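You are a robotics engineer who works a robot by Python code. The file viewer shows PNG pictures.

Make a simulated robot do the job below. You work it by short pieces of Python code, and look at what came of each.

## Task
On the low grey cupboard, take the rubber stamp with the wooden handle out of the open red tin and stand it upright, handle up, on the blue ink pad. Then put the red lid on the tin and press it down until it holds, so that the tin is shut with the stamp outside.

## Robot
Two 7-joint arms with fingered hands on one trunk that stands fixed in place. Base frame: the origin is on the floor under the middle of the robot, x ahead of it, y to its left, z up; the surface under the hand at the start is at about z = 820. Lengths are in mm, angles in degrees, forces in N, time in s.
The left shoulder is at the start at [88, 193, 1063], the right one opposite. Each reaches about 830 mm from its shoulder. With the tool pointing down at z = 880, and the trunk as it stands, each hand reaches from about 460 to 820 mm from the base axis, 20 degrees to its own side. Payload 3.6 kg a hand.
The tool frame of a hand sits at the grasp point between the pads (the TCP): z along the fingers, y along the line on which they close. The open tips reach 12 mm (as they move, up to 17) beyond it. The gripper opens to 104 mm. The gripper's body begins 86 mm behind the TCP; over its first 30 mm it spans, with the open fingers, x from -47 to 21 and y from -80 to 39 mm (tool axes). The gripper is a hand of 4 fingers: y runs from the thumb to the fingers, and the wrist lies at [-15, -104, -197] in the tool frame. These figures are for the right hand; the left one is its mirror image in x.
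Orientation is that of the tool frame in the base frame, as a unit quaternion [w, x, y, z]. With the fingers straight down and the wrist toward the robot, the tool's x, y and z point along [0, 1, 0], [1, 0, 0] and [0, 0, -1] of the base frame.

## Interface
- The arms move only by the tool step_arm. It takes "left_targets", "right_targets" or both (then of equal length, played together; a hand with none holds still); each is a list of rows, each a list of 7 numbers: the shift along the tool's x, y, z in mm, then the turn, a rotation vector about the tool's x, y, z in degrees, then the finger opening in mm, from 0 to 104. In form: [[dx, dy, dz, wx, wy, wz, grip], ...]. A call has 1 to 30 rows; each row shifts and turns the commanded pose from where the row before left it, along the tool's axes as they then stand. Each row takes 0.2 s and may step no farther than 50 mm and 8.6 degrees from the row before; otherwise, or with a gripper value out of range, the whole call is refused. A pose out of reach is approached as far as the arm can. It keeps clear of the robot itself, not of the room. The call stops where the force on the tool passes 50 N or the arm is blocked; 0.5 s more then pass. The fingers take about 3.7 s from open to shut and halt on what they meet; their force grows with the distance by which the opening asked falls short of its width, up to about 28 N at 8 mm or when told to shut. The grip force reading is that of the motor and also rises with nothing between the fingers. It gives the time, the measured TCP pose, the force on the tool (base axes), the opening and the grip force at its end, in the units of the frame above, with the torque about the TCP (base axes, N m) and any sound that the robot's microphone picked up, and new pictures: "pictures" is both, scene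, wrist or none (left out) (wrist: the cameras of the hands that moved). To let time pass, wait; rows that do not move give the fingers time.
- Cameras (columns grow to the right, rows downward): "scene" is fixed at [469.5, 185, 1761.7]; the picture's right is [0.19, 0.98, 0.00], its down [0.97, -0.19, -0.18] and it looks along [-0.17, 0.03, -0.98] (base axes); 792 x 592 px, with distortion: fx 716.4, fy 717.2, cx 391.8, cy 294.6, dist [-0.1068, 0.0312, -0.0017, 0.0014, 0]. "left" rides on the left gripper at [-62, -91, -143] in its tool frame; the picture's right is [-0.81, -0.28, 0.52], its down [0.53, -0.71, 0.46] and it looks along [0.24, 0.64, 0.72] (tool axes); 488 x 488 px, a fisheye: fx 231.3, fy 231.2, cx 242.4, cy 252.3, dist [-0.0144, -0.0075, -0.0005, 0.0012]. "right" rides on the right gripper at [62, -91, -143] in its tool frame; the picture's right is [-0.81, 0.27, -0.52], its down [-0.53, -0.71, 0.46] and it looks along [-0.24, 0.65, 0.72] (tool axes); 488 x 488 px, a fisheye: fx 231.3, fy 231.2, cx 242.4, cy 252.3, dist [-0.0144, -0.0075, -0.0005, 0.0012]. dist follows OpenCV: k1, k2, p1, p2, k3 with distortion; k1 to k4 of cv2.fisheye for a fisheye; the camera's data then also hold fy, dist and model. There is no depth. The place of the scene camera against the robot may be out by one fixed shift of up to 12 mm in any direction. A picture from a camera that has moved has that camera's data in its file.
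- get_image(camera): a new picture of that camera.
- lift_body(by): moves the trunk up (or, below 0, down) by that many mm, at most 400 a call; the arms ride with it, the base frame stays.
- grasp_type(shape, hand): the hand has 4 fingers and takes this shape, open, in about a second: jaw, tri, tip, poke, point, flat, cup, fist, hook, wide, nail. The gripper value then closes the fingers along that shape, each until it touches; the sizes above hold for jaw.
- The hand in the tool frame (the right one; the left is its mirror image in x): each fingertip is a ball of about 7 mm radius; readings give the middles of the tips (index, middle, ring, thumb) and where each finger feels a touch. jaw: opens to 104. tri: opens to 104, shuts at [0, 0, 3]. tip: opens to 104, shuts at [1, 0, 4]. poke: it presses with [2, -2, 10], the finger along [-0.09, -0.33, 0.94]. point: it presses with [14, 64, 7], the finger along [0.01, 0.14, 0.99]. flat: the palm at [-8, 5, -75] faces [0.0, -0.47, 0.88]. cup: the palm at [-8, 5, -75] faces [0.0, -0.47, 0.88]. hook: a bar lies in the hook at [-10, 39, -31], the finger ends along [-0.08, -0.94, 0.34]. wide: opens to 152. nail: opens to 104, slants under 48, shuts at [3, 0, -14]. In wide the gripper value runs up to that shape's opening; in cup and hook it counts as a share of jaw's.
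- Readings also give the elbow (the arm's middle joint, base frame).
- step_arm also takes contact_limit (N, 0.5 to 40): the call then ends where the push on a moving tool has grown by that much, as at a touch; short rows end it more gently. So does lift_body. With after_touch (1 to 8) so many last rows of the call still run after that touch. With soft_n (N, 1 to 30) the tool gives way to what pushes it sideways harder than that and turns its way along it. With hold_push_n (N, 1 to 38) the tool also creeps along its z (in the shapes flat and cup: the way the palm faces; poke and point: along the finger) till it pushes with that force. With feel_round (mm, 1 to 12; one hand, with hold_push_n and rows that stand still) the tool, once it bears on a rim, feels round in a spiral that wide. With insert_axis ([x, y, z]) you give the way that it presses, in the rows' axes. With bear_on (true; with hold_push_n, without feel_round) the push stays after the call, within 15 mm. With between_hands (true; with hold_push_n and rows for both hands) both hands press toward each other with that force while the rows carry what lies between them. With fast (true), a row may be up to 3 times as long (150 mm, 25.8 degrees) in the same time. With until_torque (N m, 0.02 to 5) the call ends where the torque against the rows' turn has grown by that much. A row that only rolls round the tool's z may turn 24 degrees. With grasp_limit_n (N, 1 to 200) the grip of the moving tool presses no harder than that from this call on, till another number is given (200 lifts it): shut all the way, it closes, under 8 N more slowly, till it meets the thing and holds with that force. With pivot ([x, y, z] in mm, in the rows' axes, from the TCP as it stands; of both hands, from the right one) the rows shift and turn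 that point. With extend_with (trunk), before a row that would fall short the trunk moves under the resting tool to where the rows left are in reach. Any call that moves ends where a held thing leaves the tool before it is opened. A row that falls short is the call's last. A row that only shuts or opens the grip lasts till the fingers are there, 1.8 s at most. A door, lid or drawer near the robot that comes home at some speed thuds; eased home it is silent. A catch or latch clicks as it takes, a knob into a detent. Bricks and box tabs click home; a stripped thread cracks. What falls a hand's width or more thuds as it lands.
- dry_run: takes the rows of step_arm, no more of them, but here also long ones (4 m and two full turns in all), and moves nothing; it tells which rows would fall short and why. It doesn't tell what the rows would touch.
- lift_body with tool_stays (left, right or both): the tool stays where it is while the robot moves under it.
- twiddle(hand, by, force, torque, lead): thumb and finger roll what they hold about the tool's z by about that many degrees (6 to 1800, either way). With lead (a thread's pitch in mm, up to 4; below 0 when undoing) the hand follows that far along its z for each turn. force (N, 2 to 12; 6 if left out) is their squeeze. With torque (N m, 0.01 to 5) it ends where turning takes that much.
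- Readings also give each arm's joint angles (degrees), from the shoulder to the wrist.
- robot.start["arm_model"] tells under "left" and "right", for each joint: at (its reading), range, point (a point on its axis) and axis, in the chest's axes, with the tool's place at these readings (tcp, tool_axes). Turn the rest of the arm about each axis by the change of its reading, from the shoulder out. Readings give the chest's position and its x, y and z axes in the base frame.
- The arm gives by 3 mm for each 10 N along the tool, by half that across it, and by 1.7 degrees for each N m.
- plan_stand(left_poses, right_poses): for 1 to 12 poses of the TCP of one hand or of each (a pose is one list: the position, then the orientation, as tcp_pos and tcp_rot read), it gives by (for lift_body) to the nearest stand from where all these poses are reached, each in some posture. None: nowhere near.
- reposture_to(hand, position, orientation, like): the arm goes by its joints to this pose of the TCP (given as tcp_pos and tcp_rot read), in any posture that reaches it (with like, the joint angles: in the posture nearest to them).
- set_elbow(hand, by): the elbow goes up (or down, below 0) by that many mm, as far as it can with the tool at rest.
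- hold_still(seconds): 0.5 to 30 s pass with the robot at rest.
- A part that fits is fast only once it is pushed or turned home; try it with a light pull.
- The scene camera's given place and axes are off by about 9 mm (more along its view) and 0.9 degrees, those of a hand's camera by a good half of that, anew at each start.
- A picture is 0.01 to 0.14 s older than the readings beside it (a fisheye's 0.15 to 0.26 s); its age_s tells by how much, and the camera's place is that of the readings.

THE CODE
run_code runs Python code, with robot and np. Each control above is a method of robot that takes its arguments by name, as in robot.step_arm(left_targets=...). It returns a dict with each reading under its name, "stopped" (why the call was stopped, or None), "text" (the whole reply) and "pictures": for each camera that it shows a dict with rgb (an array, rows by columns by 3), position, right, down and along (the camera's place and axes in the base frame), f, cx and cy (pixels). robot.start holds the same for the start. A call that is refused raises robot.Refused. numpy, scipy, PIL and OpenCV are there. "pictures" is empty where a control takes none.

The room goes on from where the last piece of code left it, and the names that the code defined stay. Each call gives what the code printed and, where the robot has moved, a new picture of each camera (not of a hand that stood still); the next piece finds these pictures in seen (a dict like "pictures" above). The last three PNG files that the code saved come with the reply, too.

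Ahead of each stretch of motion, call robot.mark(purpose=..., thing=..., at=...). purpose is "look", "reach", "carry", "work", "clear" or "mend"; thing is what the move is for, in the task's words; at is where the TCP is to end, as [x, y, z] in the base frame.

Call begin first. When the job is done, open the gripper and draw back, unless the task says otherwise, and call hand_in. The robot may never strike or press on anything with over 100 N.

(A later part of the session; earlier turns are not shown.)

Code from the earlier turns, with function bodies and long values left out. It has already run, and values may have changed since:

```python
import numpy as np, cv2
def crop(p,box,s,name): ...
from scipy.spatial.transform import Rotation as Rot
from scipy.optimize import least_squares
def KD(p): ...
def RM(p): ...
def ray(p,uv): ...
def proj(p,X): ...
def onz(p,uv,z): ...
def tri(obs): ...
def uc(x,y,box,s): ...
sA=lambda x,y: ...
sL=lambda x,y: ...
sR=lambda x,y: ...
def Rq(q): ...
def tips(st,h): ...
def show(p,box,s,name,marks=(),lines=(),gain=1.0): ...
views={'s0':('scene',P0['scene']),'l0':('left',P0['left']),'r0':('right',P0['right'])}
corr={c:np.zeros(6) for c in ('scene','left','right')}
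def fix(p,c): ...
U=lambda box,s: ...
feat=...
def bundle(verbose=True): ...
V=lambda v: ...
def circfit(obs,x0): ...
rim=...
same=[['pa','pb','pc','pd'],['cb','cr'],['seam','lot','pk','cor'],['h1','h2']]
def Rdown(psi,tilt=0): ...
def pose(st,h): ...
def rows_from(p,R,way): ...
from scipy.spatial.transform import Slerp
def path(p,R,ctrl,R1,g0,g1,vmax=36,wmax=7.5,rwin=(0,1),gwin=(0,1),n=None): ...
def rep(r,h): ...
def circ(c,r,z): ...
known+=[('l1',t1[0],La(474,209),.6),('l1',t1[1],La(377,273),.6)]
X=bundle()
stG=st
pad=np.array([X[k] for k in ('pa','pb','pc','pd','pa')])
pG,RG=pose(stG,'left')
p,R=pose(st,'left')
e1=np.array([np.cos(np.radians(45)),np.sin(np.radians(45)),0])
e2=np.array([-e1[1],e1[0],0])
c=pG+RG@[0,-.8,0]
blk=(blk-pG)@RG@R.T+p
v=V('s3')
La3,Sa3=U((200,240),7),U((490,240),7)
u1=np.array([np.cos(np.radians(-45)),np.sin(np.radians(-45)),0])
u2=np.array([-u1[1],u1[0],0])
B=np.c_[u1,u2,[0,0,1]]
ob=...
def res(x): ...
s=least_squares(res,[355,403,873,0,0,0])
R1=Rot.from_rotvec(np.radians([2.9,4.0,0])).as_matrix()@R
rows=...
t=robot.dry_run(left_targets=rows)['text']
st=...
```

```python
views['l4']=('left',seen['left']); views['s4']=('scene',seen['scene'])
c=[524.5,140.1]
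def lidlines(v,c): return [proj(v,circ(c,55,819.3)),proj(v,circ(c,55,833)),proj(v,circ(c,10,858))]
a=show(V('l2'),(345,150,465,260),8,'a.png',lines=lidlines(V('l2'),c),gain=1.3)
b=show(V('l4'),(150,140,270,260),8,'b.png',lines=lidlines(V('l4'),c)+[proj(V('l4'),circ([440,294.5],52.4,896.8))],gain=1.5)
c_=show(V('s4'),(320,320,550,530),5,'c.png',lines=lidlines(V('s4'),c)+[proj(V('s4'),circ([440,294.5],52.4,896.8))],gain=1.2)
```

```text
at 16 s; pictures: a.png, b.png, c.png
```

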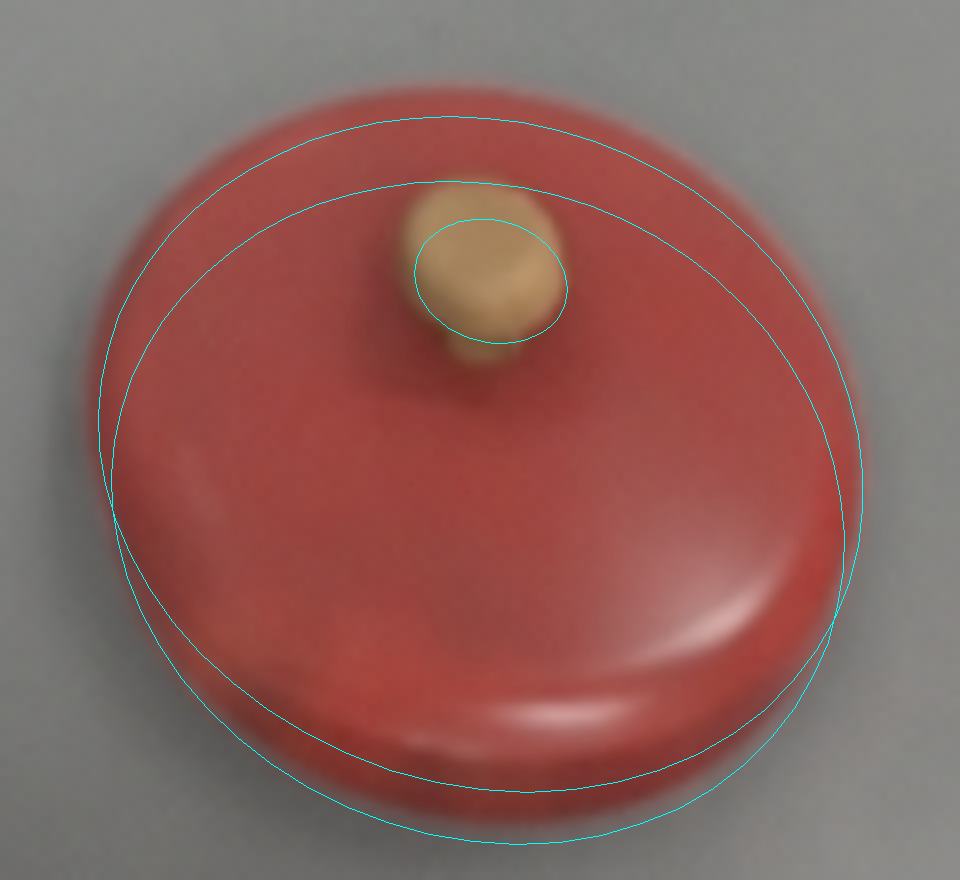

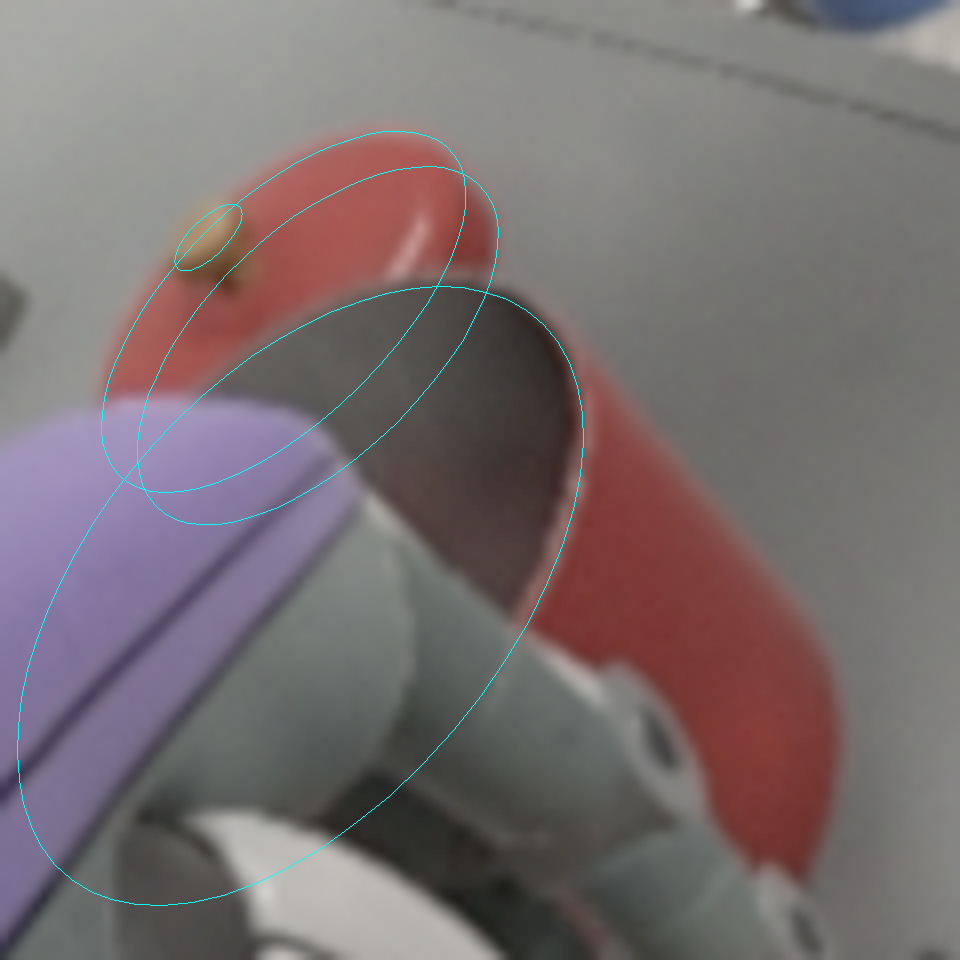

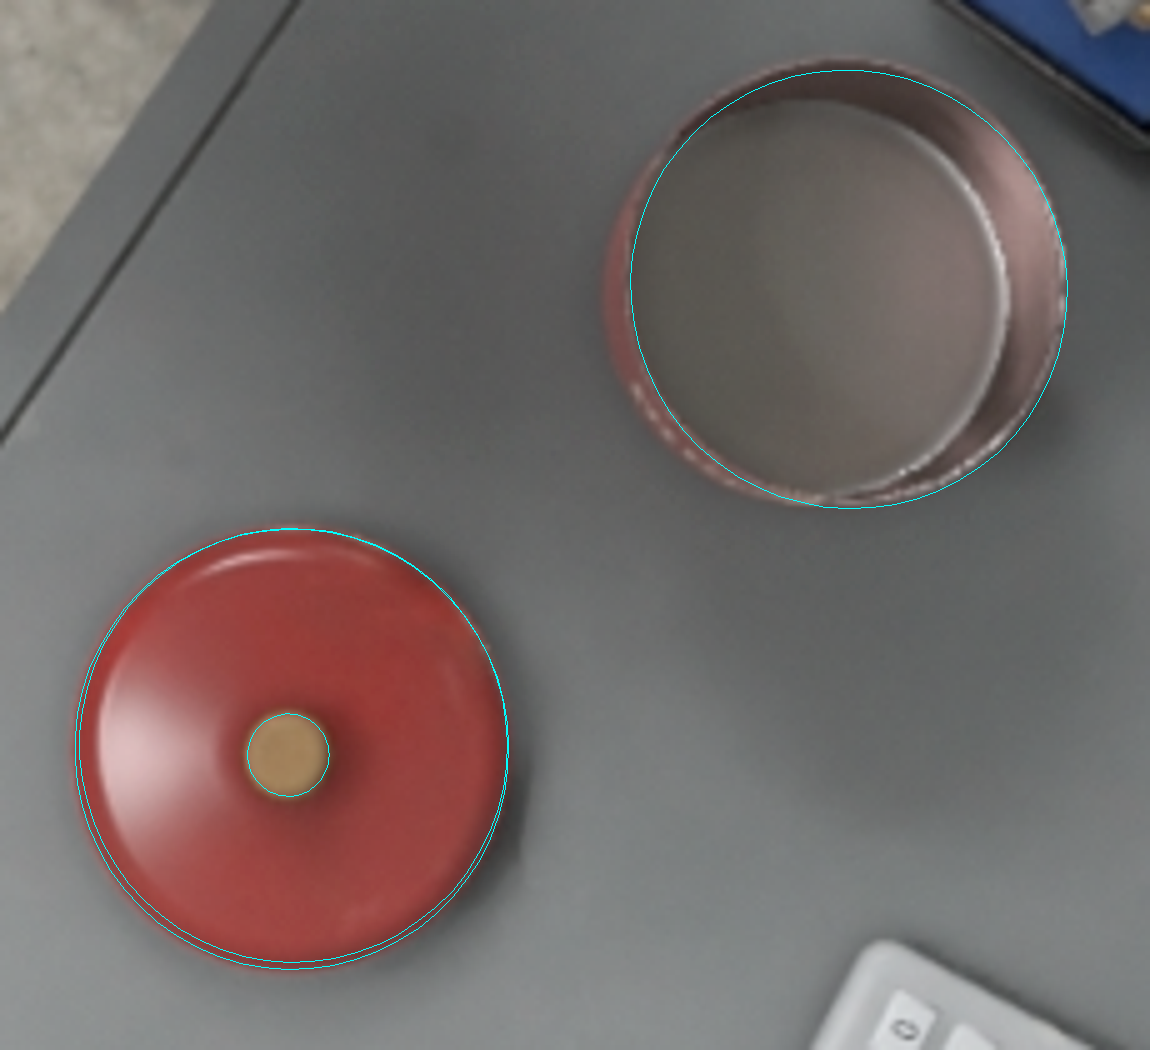

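```python
p,R=pose(st,'left'); PSI=-42
rows=path(p,R,[[356,404,935],[357,403,972],[524.5,140.3,965],[524.5,140.3,892]],Rdown(PSI),50,42,vmax=32,rwin=(.12,.9)); print(len(rows))
extra=rows_from(np.array([524.5,140.3,892]),Rdown(PSI),[(q,Rdown(PSI),42) for q in ([524.5,140.3,855],[524.5,140.3,960],[438,294,960],[438,294,915],[438,294,1020])])
t=robot.dry_run(left_targets=rows+extra)['text']; print(t)
if t.startswith('every'):
    robot.mark(purpose='clear',thing='rubber stamp',at=[356,404,897])
    r=robot.step_arm(left_targets=[[0,0,0,0,0,0,50]]); print(r['left_finger_gap'],r['left_tcp_pos'],r.get('left_touch'))
    robot.mark(purpose='reach',thing='red lid',at=[524.5,140.3,858])
    r=robot.step_arm(left_targets=rows); rep(r,'left'); st=r
```

```text
18
every row is in reach
left fingertips at the last pose, as now bent (base frame): [[444.0, 277.0, 1016.0], [455.0, 291.0, 1016.0], [451.0, 315.0, 1086.0], [423.0, 307.0, 1017.0]]
49.5 [356.4, 404.3, 896.3] None
clock: 21.5
left_tcp_pos: [522.9, 139.7, 892.4]
left_tcp_rot: [0.0, 0.915, 0.402, -0.001]
left_wrist_force: [-0.4, -0.3, 0.4]
left_moment: [-0.04, 0.01, 0.0]
left_finger_gap: 43.1
left_grasp_force: 0.1
left_shape: tri
left_fingertips: [[-8.4, 28.5, 4.1], [8.3, 29.7, 3.9], [25.3, -7.0, -55.0], [-0.2, -28.5, 3.0]]
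left_joint angles: [-8.1, 135.8, 33.9, 115.4, 105.0, -25.0, 13.1]
left_elbow: [265.8, 400.7, 1214.9]
left joints allow a turn about the tool's z of: [90.0, 0.0]
trunk travel left (down, up): [-291.0, 245.0]
chest position: [72.3, -1.3, 1072.2]
chest axes: [[0.8218, 0.0, -0.5697], [0.0, 1.0, 0.0], [0.5697, 0.0, 0.8218]]
stopped None
at 21 s; pictures: scene, left
```

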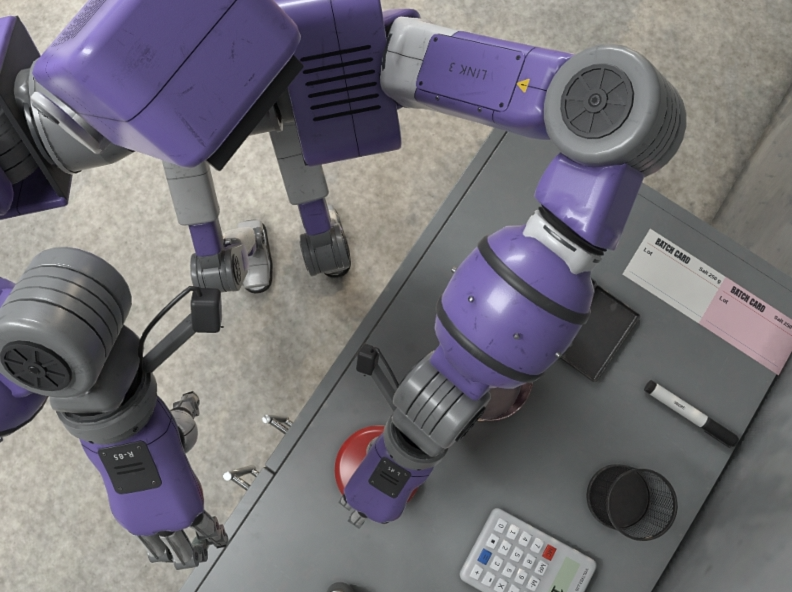

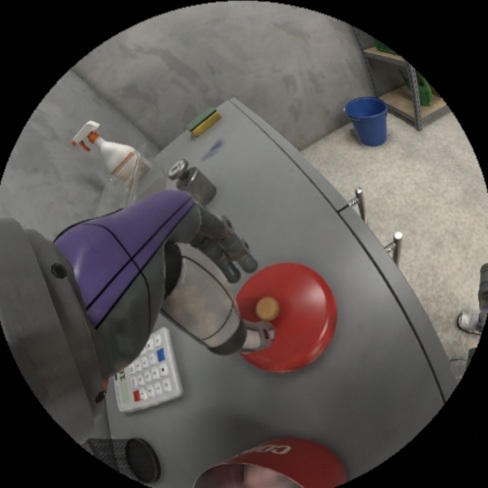

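```python
views['l5']=('left',seen['left']); views['s5']=('scene',seen['scene']); st5=st
v=V('l5')
show(v,(205,230,355,390),7,'a.png',proj(v,tips(st,'left')),lidlines(v,[524.5,140.1]),gain=1.3)
show(v,(100,140,420,440),4,'b.png',proj(v,np.array([X[k] for k in ('cb','cr','w1','w2','seam','h1','h2')])),gain=1.3)
v=V('l2');show(v,(140,70,440,440),4,'c.png',proj(v,np.array([X[k] for k in ('cb','cr','w1','pa','pc','pd','knob')])),gain=1.3);
```

```text
at 21 s; pictures: a.png, b.png, c.png
```

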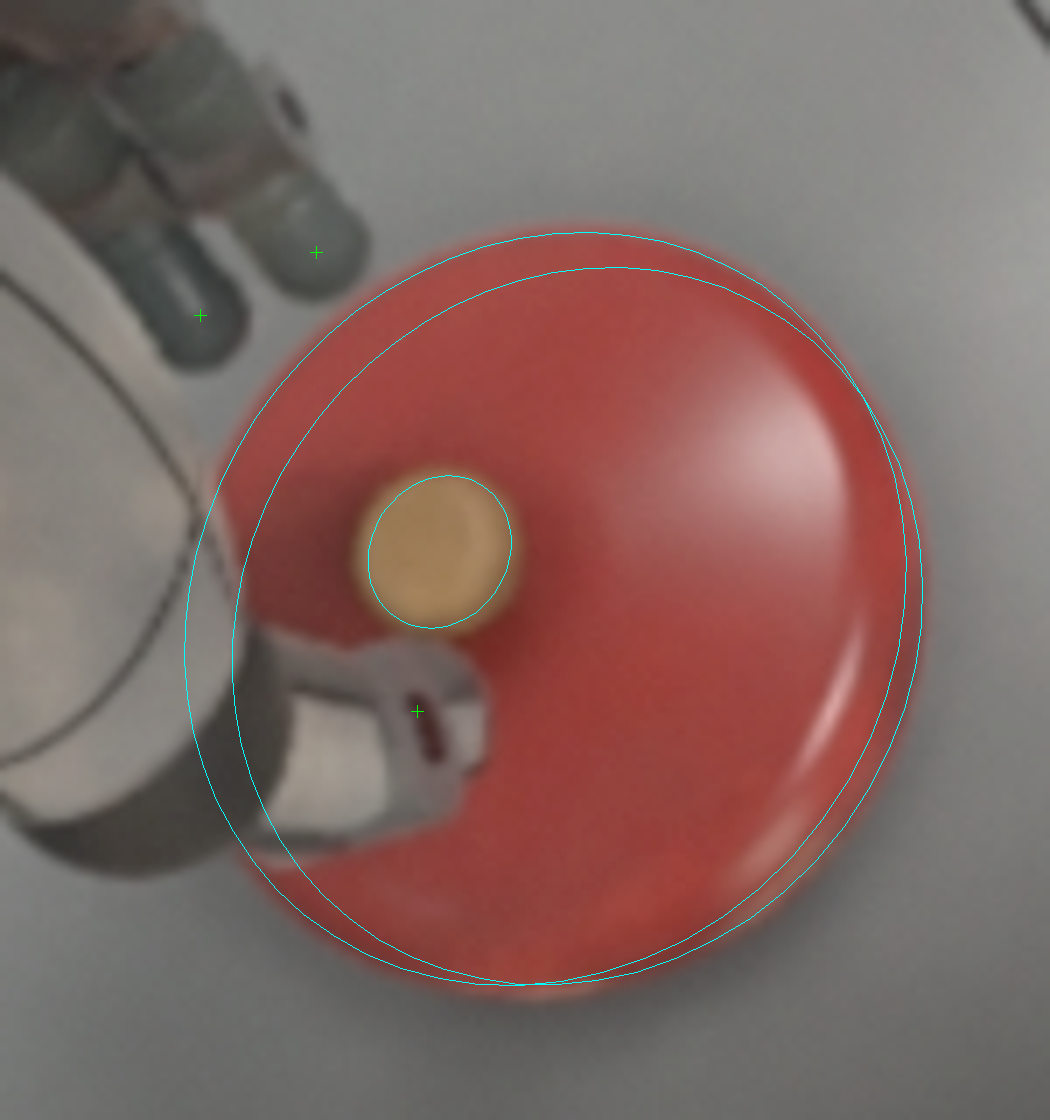

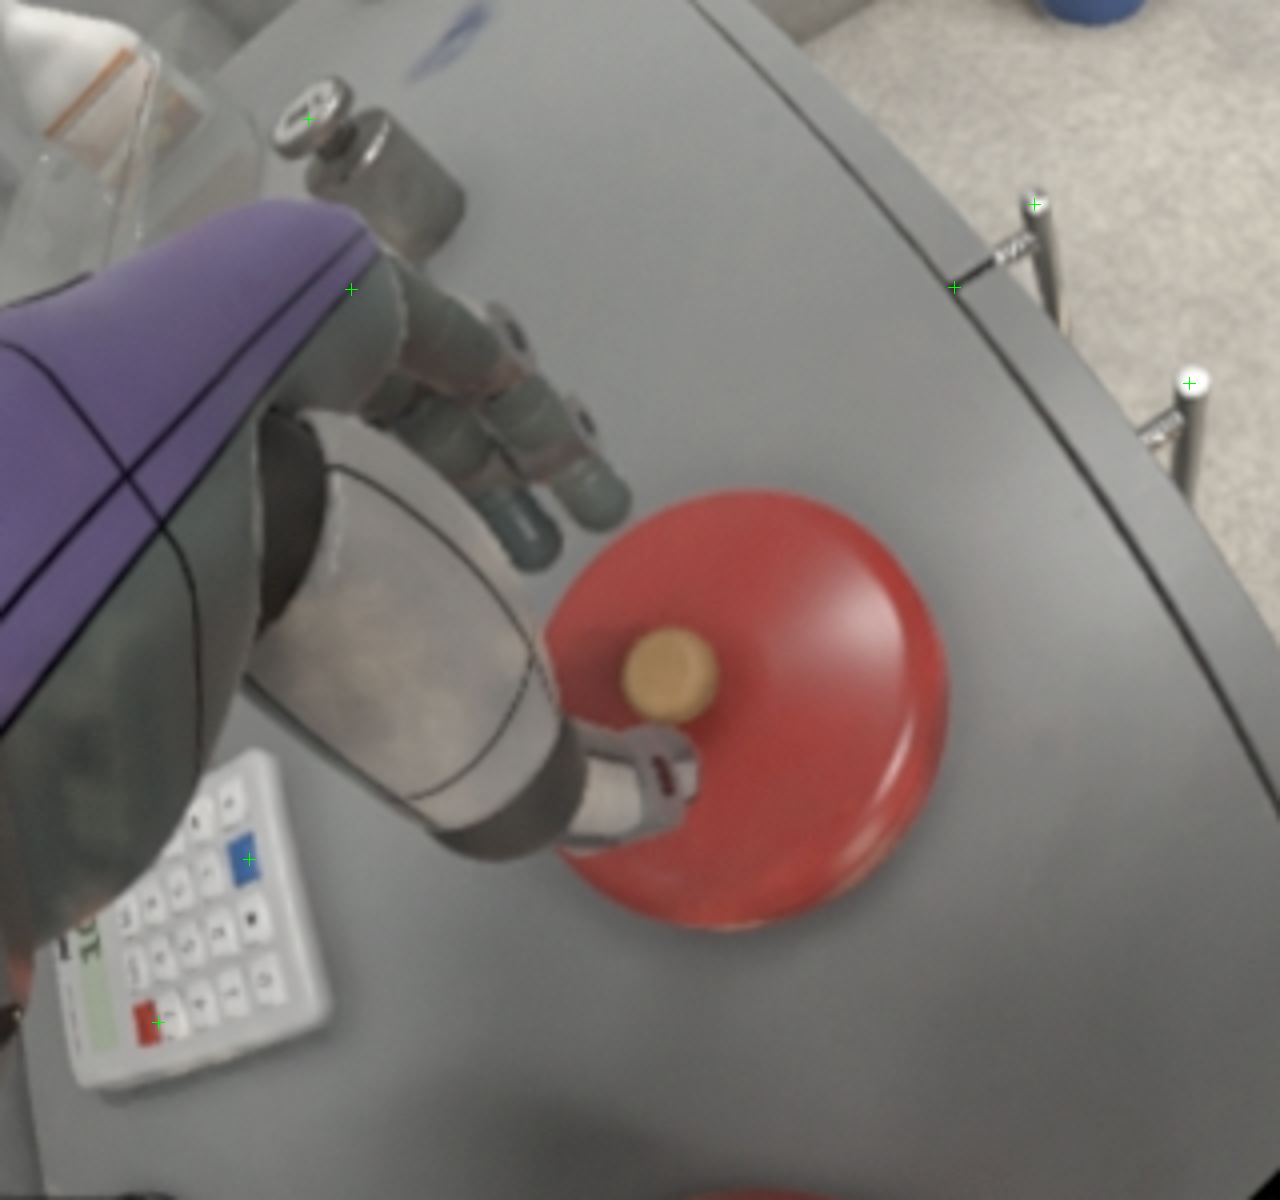

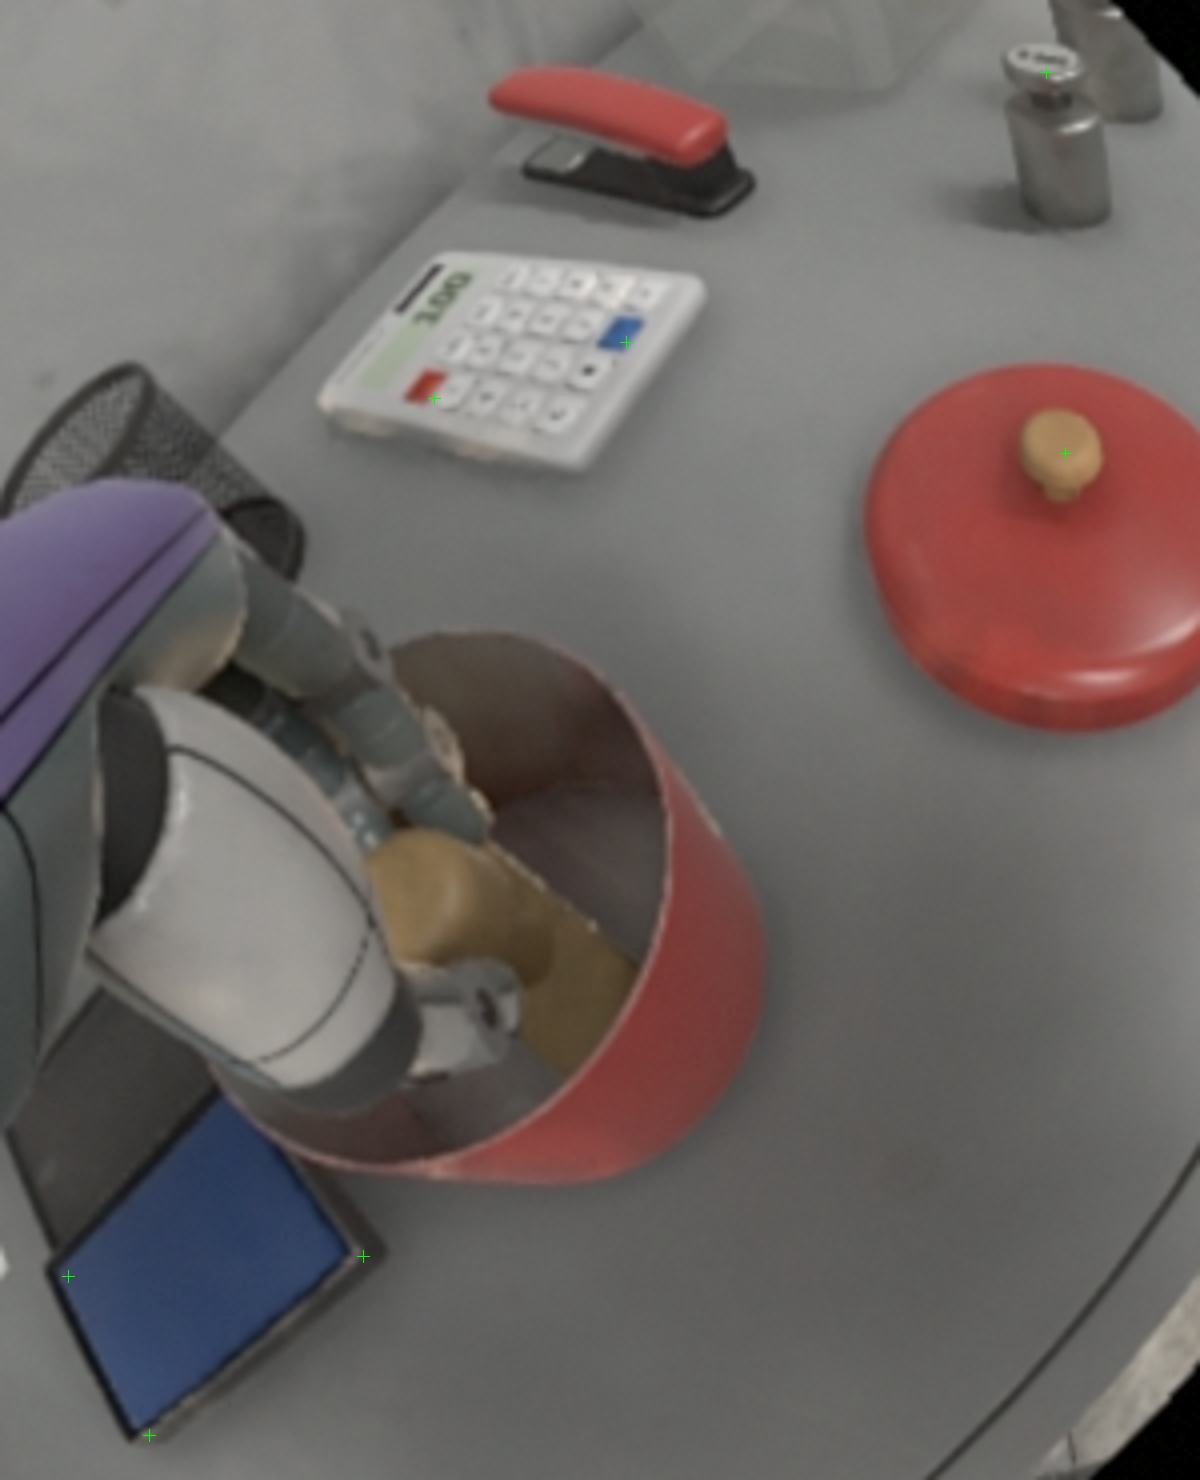

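```python
L5a,L5b,L2c=U((205,230),7),U((100,140),4),U((140,70),4)
for k,uv in {'knob':L5a(424,546),'cb':L5b(243,859),'cr':L5b(147,1023),'w2':L5b(308,112),'seam':L5b(953,288),'h1':L5b(1036,202),'h2':L5b(1192,381)}.items(): feat[k]['l5']=uv
for k,uv in {'knob':L2c(1062,436),'cb':L2c(621,332),'cr':L2c(426,385),'w1':L2c(1043,58),'pa':L2c(346,1250),'pc':L2c(56,1272),'pd':L2c(137,1428)}.items(): feat[k]['l2']=uv
for k,uv in {'pa':La3(557,240),'pd':La3(1013,626),'pc':La3(702,948)}.items(): feat[k]['l3']=uv
feat['le']['l3']=La3(62,795)
t5=tips(st5,'left'); known+=[('l5',t5[0],L5a(317,248),.6),('l5',t5[1],L5a(198,321),.6)]
known=[k for k in known if not (k[0] in('l0','r0') and k[3]==1.5)]
vc={}
def V(v):
    q=fix(views[v][1],corr[views[v][0]])
    return fix(q,vc[v]) if v in vc else q
def bundle2():
    names=list(feat); cams=list(corr); vs=sorted({v for n in names for v in feat[n] if v[0]!='s'}); nv=len(vs)
    x0=np.r_[np.concatenate([corr[c] for c in cams]),np.zeros(6*nv),np.ravel([X[n] for n in names])]
    def res(x,rep=False):
        C={c:x[6*i:6*i+6] for i,c in enumerate(cams)}; D=dict(zip(vs,x[18:18+6*nv].reshape(-1,6))); Y=dict(zip(names,x[18+6*nv:].reshape(-1,3)))
        V0={v:fix(views[v][1],C[views[v][0]]) for v in vs+['s0']}; V1={v:(fix(V0[v],D[v]) if v in D else V0[v]) for v in V0}; r=[]
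        for c in cams: r+=list(C[c]/([9,9,12,.7,.7,.7] if c=='scene' else [4,4,4,.45,.45,.45]))
        for v in vs: r+=list(D[v]/[1,1,1,.2,.2,.2])
        for v in V1:
            ns=[n for n in names if v in feat[n]]
            e=proj(V1[v],np.array([Y[n] for n in ns]))-np.array([feat[n][v] for n in ns]); r+=list(e.ravel()/.5)
            if rep: print(v,'rms',np.sqrt((e**2).mean()).round(2),D[v].round(2) if v in D else '')
        for v,Xk,uv,sg in known: r+=list((proj(V0[v],Xk)-uv)/sg)
        for g in same:
            zs=np.array([Y[n][2] for n in g]); r+=list((zs-zs.mean())/.5)
        return np.array(r)
    s=least_squares(res,x0); res(s.x,True)
    for i,c in enumerate(cams): corr[c]=s.x[6*i:6*i+6]
    vc.update(zip(vs,s.x[18:18+6*nv].reshape(-1,6))); print({c:corr[c].round(2) for c in cams})
    return dict(zip(names,s.x[18+6*nv:].reshape(-1,3)))
X=bundle2()
print({k:list(map(float,v.round(1))) for k,v in X.items()})
print(circfit(rim,[440,285,900,55]))
L2a,S4c,L4b=U((170,200),6),U((320,320),5),U((150,140),8)
rim2={'l2':[L2a(*a) for a in [(550,167),(680,207),(780,310),(825,490),(790,675),(680,845),(540,942),(400,972),(270,948),(420,185)]],
's4':[S4c(*a) for a in [(845,60),(1064,285),(845,501),(626,285),(690,125),(1000,445),(1005,127),(690,440)]],
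'l4':[L4b(*a) for a in [(450,275),(560,335),(585,430),(525,615),(300,325)]]}
print(circfit(rim2,[440,285,900,55]))
```

```text
l0 rms 0.34 [-0.64  0.78  0.69 -0.11  0.1   0.06]
l1 rms 0.26 [-1.64  0.   -2.09  0.17 -0.01 -0.  ]
l2 rms 0.34 [ 1.05  0.9   1.07 -0.25  0.05 -0.03]
l3 rms 0.3 [-0.24 -0.28  0.31  0.   -0.12 -0.  ]
l5 rms 0.23 [-0.4   0.06  0.2  -0.07 -0.14  0.09]
r0 rms 0.34 [-0.08  0.04 -0.23 -0.   -0.07 -0.09]
s0 rms 0.25 
{'scene': array([-5.03, -2.24,  5.83, -0.41, -0.61,  0.1 ]), 'left': array([-6.69, -0.85,  4.77, -0.19,  0.29,  0.58]), 'right': array([-8.35,  2.71, -4.69, -0.15, -0.68, -0.36])}
{'stamp': [434.5, 291.7, 901.2], 'knob': [524.1, 140.8, 864.0], 'pa': [367.0, 345.8, 831.6], 'pb': [413.5, 389.3, 831.2], 'pc': [344.9, 462.7, 831.2], 'pd': [298.5, 420.0, 831.0], 'cb': [655.6, 250.6, 835.6], 'cr': [667.6, 331.1, 836.4], 'le': [469.8, 437.4, 825.1], 'seam': [504.4, 9.0, 820.9], 'w1': [672.0, 63.9, 886.0], 'w2': [743.9, -7.4, 901.4], 'mk': [492.0, 506.6, 828.4], 'lot': [400.5, 636.9, 821.1], 'pk': [371.2, 648.3, 821.2], 'cor': [96.1, 420.1, 821.2], 'spot': [379.8, 486.7, 820.2], 'h1': [498.9, -65.1, 773.1], 'h2': [433.5, 0.6, 773.0], 'b1': [404.6, 280.3, 845.8], 'b4': [423.9, 261.3, 846.0]}
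(array([435.2, 292.2, 898.5,  52.4]), array([ 0.6,  0.1, -0.1, -0.2,  0.5,  0.6,  0.3,  1.2,  0.8,  1.2,  0.6,
       -0.8,  0.2, -1.1,  1. ,  0.2, -1.2,  0.3,  0.4, -1. , -0.2, -1.7,
        0.1, -0.4, -0.1, -1.9,  0.1, -0.3, -0.4, -0.2, -0. ,  0.3,  0.3,
        0.9]))
(array([438.3, 294.4, 899.1,  52.7]), array([-0.3, -0.2, -0.1, -0. ,  0.3,  0.7,  0.8,  0.5,  0.5, -0.3, -0.1,
       -0.4, -0.2, -0.2, -0.6,  0.7,  0.6,  0.8,  0.5, -0.9, -0.8, -1. ,
       -0.7]))
at 21 s; pictures: none, as the robot has not moved
```

```python
robot.mark(purpose='reach',thing='red lid',at=[524.5,140.5,855])
p,R=pose(st,'left'); Q=Rdown(PSI)
rows=rows_from(p,R,[([524,140.2,882],Q,38),([524.5,140.5,871],Q,34),([524.5,140.5,863],Q,34)]+[([524.5,140.5,z],Q,34) for z in (860,858,856,854.5,853,851.5,850)])
r=robot.step_arm(left_targets=rows,contact_limit=2); rep(r,'left'); st=r
```

```text
clock: 23.9
left_tcp_pos: [523.7, 139.7, 857.7]
left_tcp_rot: [0.0, 0.913, 0.407, -0.001]
left_wrist_force: [0.4, -0.9, -0.2]
left_moment: [0.06, 0.01, 0.03]
left_finger_gap: 34.9
left_grasp_force: 0.1
left_shape: tri
left_fingertips: [[-8.4, 23.5, 4.0], [9.7, 23.1, 4.5], [25.3, -7.0, -55.0], [0.0, -25.3, 3.6]]
left_touch: [-, -, -, [-4.4, -28.0, 11.4]]
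left_joint angles: [-14.6, 135.2, 35.4, 115.3, 93.3, -23.1, 21.7]
left_elbow: [281.3, 401.3, 1195.6]
left joints allow a turn about the tool's z of: [0.0, 0.0]
trunk travel left (down, up): [-291.0, 245.0]
chest position: [72.1, -1.3, 1073.2]
chest axes: [[0.8224, 0.0, -0.569], [0.0, 1.0, 0.0], [0.569, 0.0, 0.8224]]
stopped in row 7 (left hand): the force on the tool changed by as much as was asked; the commanded pose now lies on the row's line, as far along as the tool got
stopped stopped in row 7 (left hand): the force on the tool changed by as much as was asked; the commanded pose now lies on the row's line, as far along as the tool got
at 24 s; pictures: scene, left
```

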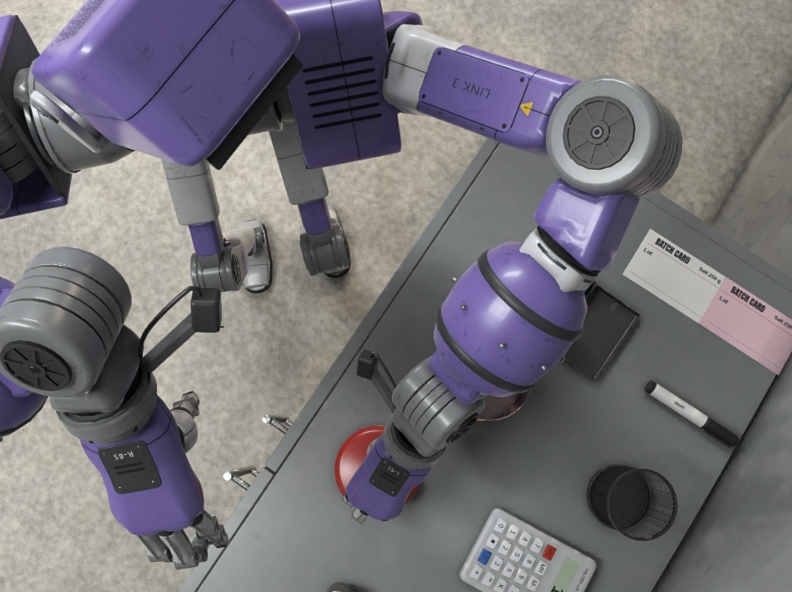

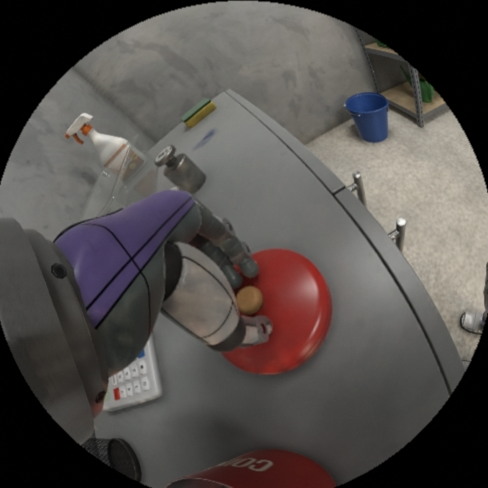

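```python
views['l6']=('left',seen['left']); st6=st
r=robot.step_arm(left_targets=[[0,0,0,0,0,0,0]],grasp_limit_n=16); rep(r,'left'); st=r
g=robot.get_image(camera='left'); views['l7']=('left',g['pictures']['left']); st7=st
def lidl(v,c,z=821): return [proj(v,circ(c,55.7,z)),proj(v,circ(c,55.7,z+14)),proj(v,circ(c,11,z+38))]
for n,f in (('l6','a.png'),('l7','b.png')):
    v=V(n); show(v,(200,235,345,385),7,f,proj(v,tips(st if n=='l7' else st6,'left')),lidl(v,[524.1,140.6]),gain=1.3)
```

```text
clock: 26.2
left_tcp_pos: [524.0, 139.2, 858.0]
left_tcp_rot: [0.0, 0.913, 0.407, -0.001]
left_wrist_force: [0.2, -0.9, 0.1]
left_mean force: [-0.01, -0.03, 0.7]
left_moment: [-0.02, 0.04, 0.04]
left_finger_gap: 8.9
left_grasp_force: 11.1
left_shape: tri
left_fingertips: [[-9.2, 6.5, 4.0], [9.8, 6.4, 3.9], [24.3, -7.3, -60.6], [0.0, -20.4, 2.9]]
left_touch: [[-4.6, 4.5, 3.2], [7.5, 4.5, 0.7], -, [-0.3, -17.6, 2.5]]
left_joint angles: [-14.5, 135.1, 35.3, 115.6, 93.1, -23.1, 21.9]
left_elbow: [281.3, 399.5, 1197.5]
left joints allow a turn about the tool's z of: [0.0, 0.0]
trunk travel left (down, up): [-291.0, 245.0]
chest position: [72.1, -1.3, 1073.2]
chest axes: [[0.8223, 0.0, -0.569], [0.0, 1.0, 0.0], [0.569, 0.0, 0.8223]]
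stopped None
at 26 s; pictures: scene, left, a.png, b.png
```

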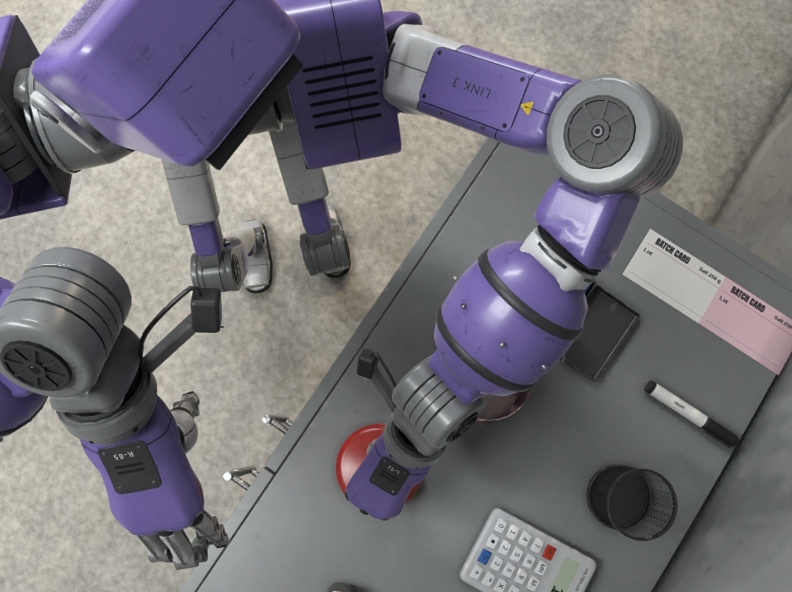

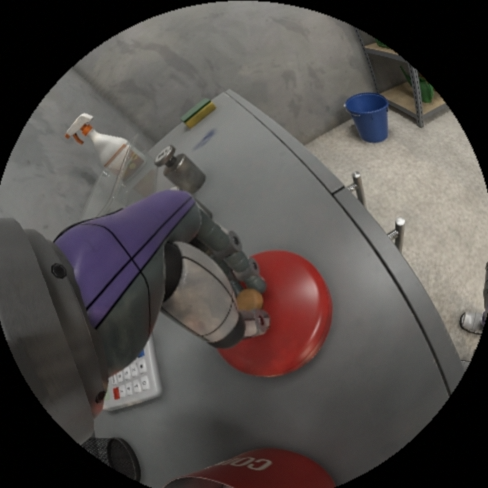

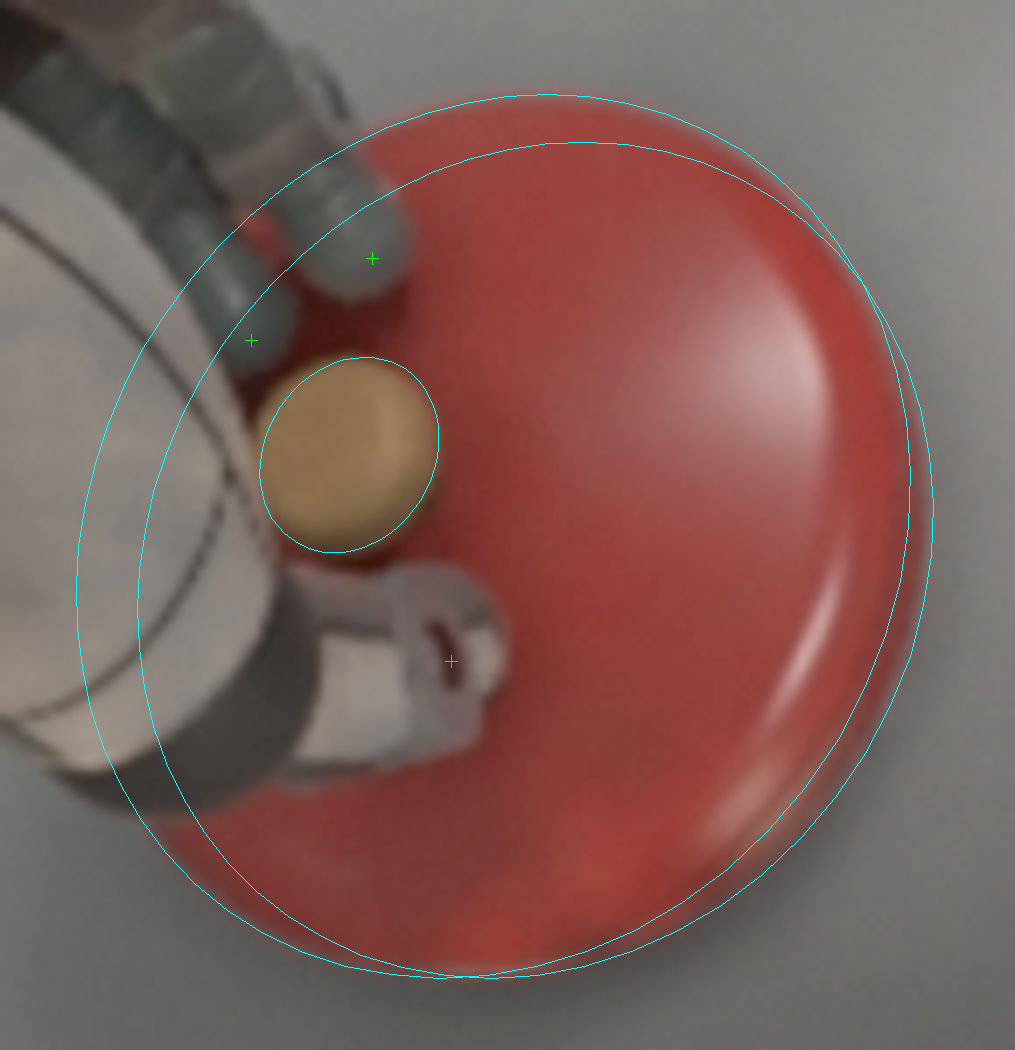

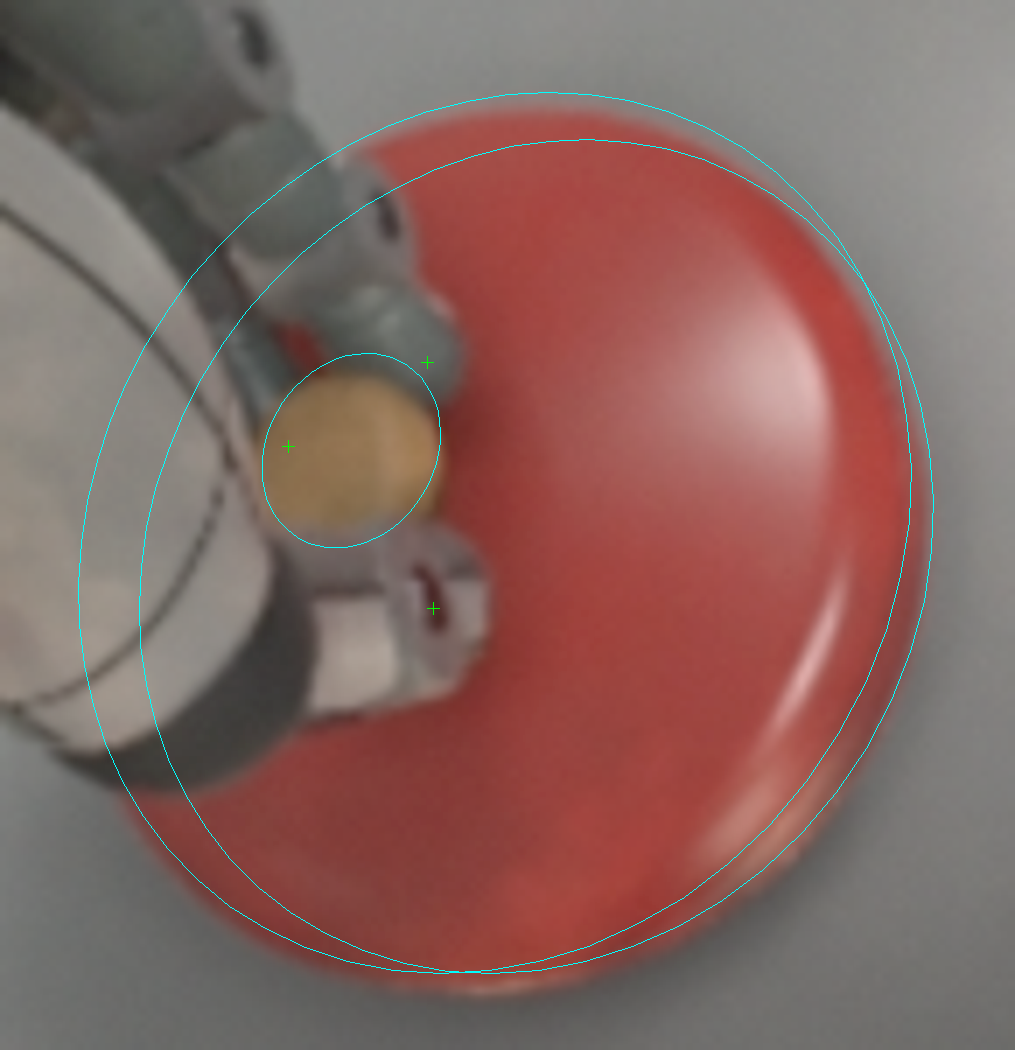

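```python
views['r7']=('right',robot.get_image(camera='right')['pictures']['right']); views['s7']=('scene',seen['scene'])
robot.mark(purpose='carry',thing='red lid',at=[440.9,292.1,936])
p,R=pose(st,'left')
rows=path(p,R,[[524,140,900],[515,158,968],[441,292,972],[440.9,292.1,947]],Rdown(PSI),0,0,vmax=24); print(len(rows))
t=robot.dry_run(left_targets=rows)['text']; print(t)
if t.startswith('every'):
    r=robot.step_arm(left_targets=rows); rep(r,'left'); st=r
```

```text
15
every row is in reach
left fingertips at the last pose, as now bent (base frame): [[439.0, 282.0, 943.0], [453.0, 295.0, 943.0], [452.0, 316.0, 1008.0], [426.0, 306.0, 944.0]]
clock: 29.6
left_tcp_pos: [439.3, 292.9, 947.6]
left_tcp_rot: [0.001, 0.914, 0.407, 0.0]
left_wrist_force: [-0.5, -0.5, -0.5]
left_moment: [0.01, -0.02, -0.03]
left_finger_gap: 6.1
left_grasp_force: 15.8
left_shape: tri
left_fingertips: [[-6.9, -1.0, 2.1], [9.5, 9.0, 3.8], [24.6, -4.0, -64.4], [0.5, -16.3, 2.9]]
left_touch: [[-2.1, -2.2, 1.0], [8.3, 5.9, 6.2], -, [2.1, -14.3, 2.6]]
left_joint angles: [13.4, 92.4, 36.2, 121.0, 105.6, -64.9, -9.5]
left_elbow: [122.5, 503.0, 1080.2]
left joints allow a turn about the tool's z of: [170.0, -170.0]
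trunk travel left (down, up): [-291.0, 245.0]
chest position: [72.2, -1.3, 1073.2]
chest axes: [[0.8223, 0.0, -0.569], [0.0, 1.0, 0.0], [0.569, 0.0, 0.8223]]
stopped None
at 30 s; pictures: scene, left
```

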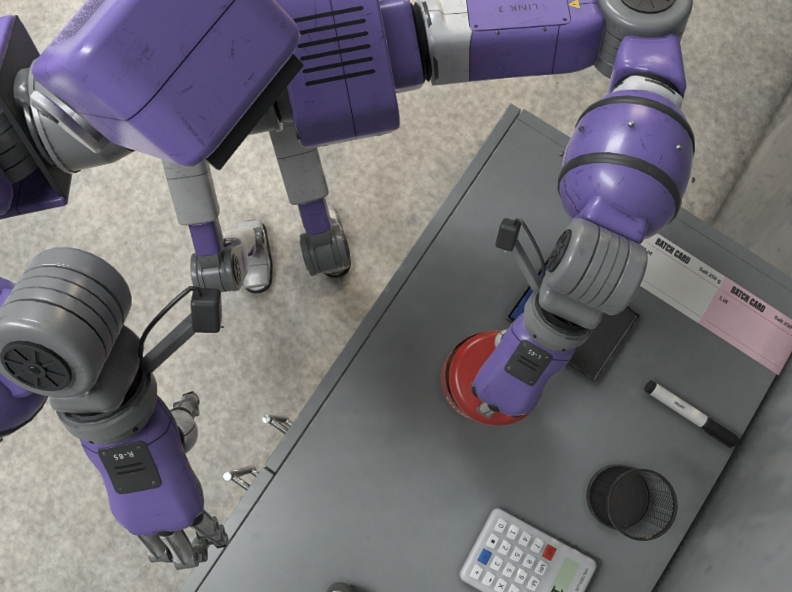

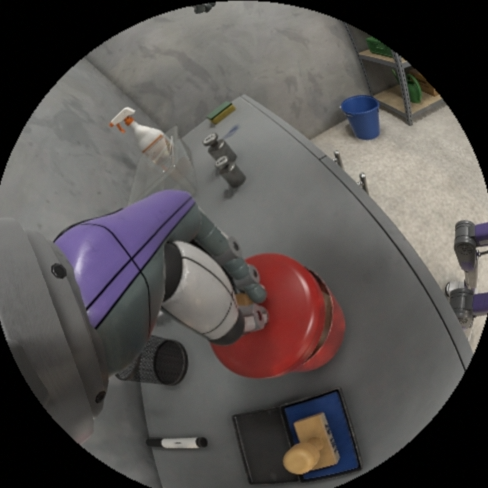

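```python
def snap(i):
    for c in ('scene','left','right'):
        ps=[robot.get_image(camera=c)['pictures'][c] for _ in range(1)]
        views[c[0]+str(i)]=(c,ps[0])
snap(8); st8=st
TIN=np.array([438.3,294.4]); ZR=899.1
def tinl(v): return [proj(v,circ(TIN,52.9,ZR)),proj(v,circ(TIN,52.9,821))]
v=V('l8'); show(v,(195,235,360,395),7,'a.png',lines=tinl(v),gain=1.3)
v=V('s8'); show(v,(425,315,555,440),8,'b.png',lines=tinl(v),gain=1.3)
v=V('r8'); show(v,(0,215,90,315),11,'c.png',lines=tinl(v),gain=1.5);
```

```text
at 30 s; pictures: a.png, b.png, c.png
```

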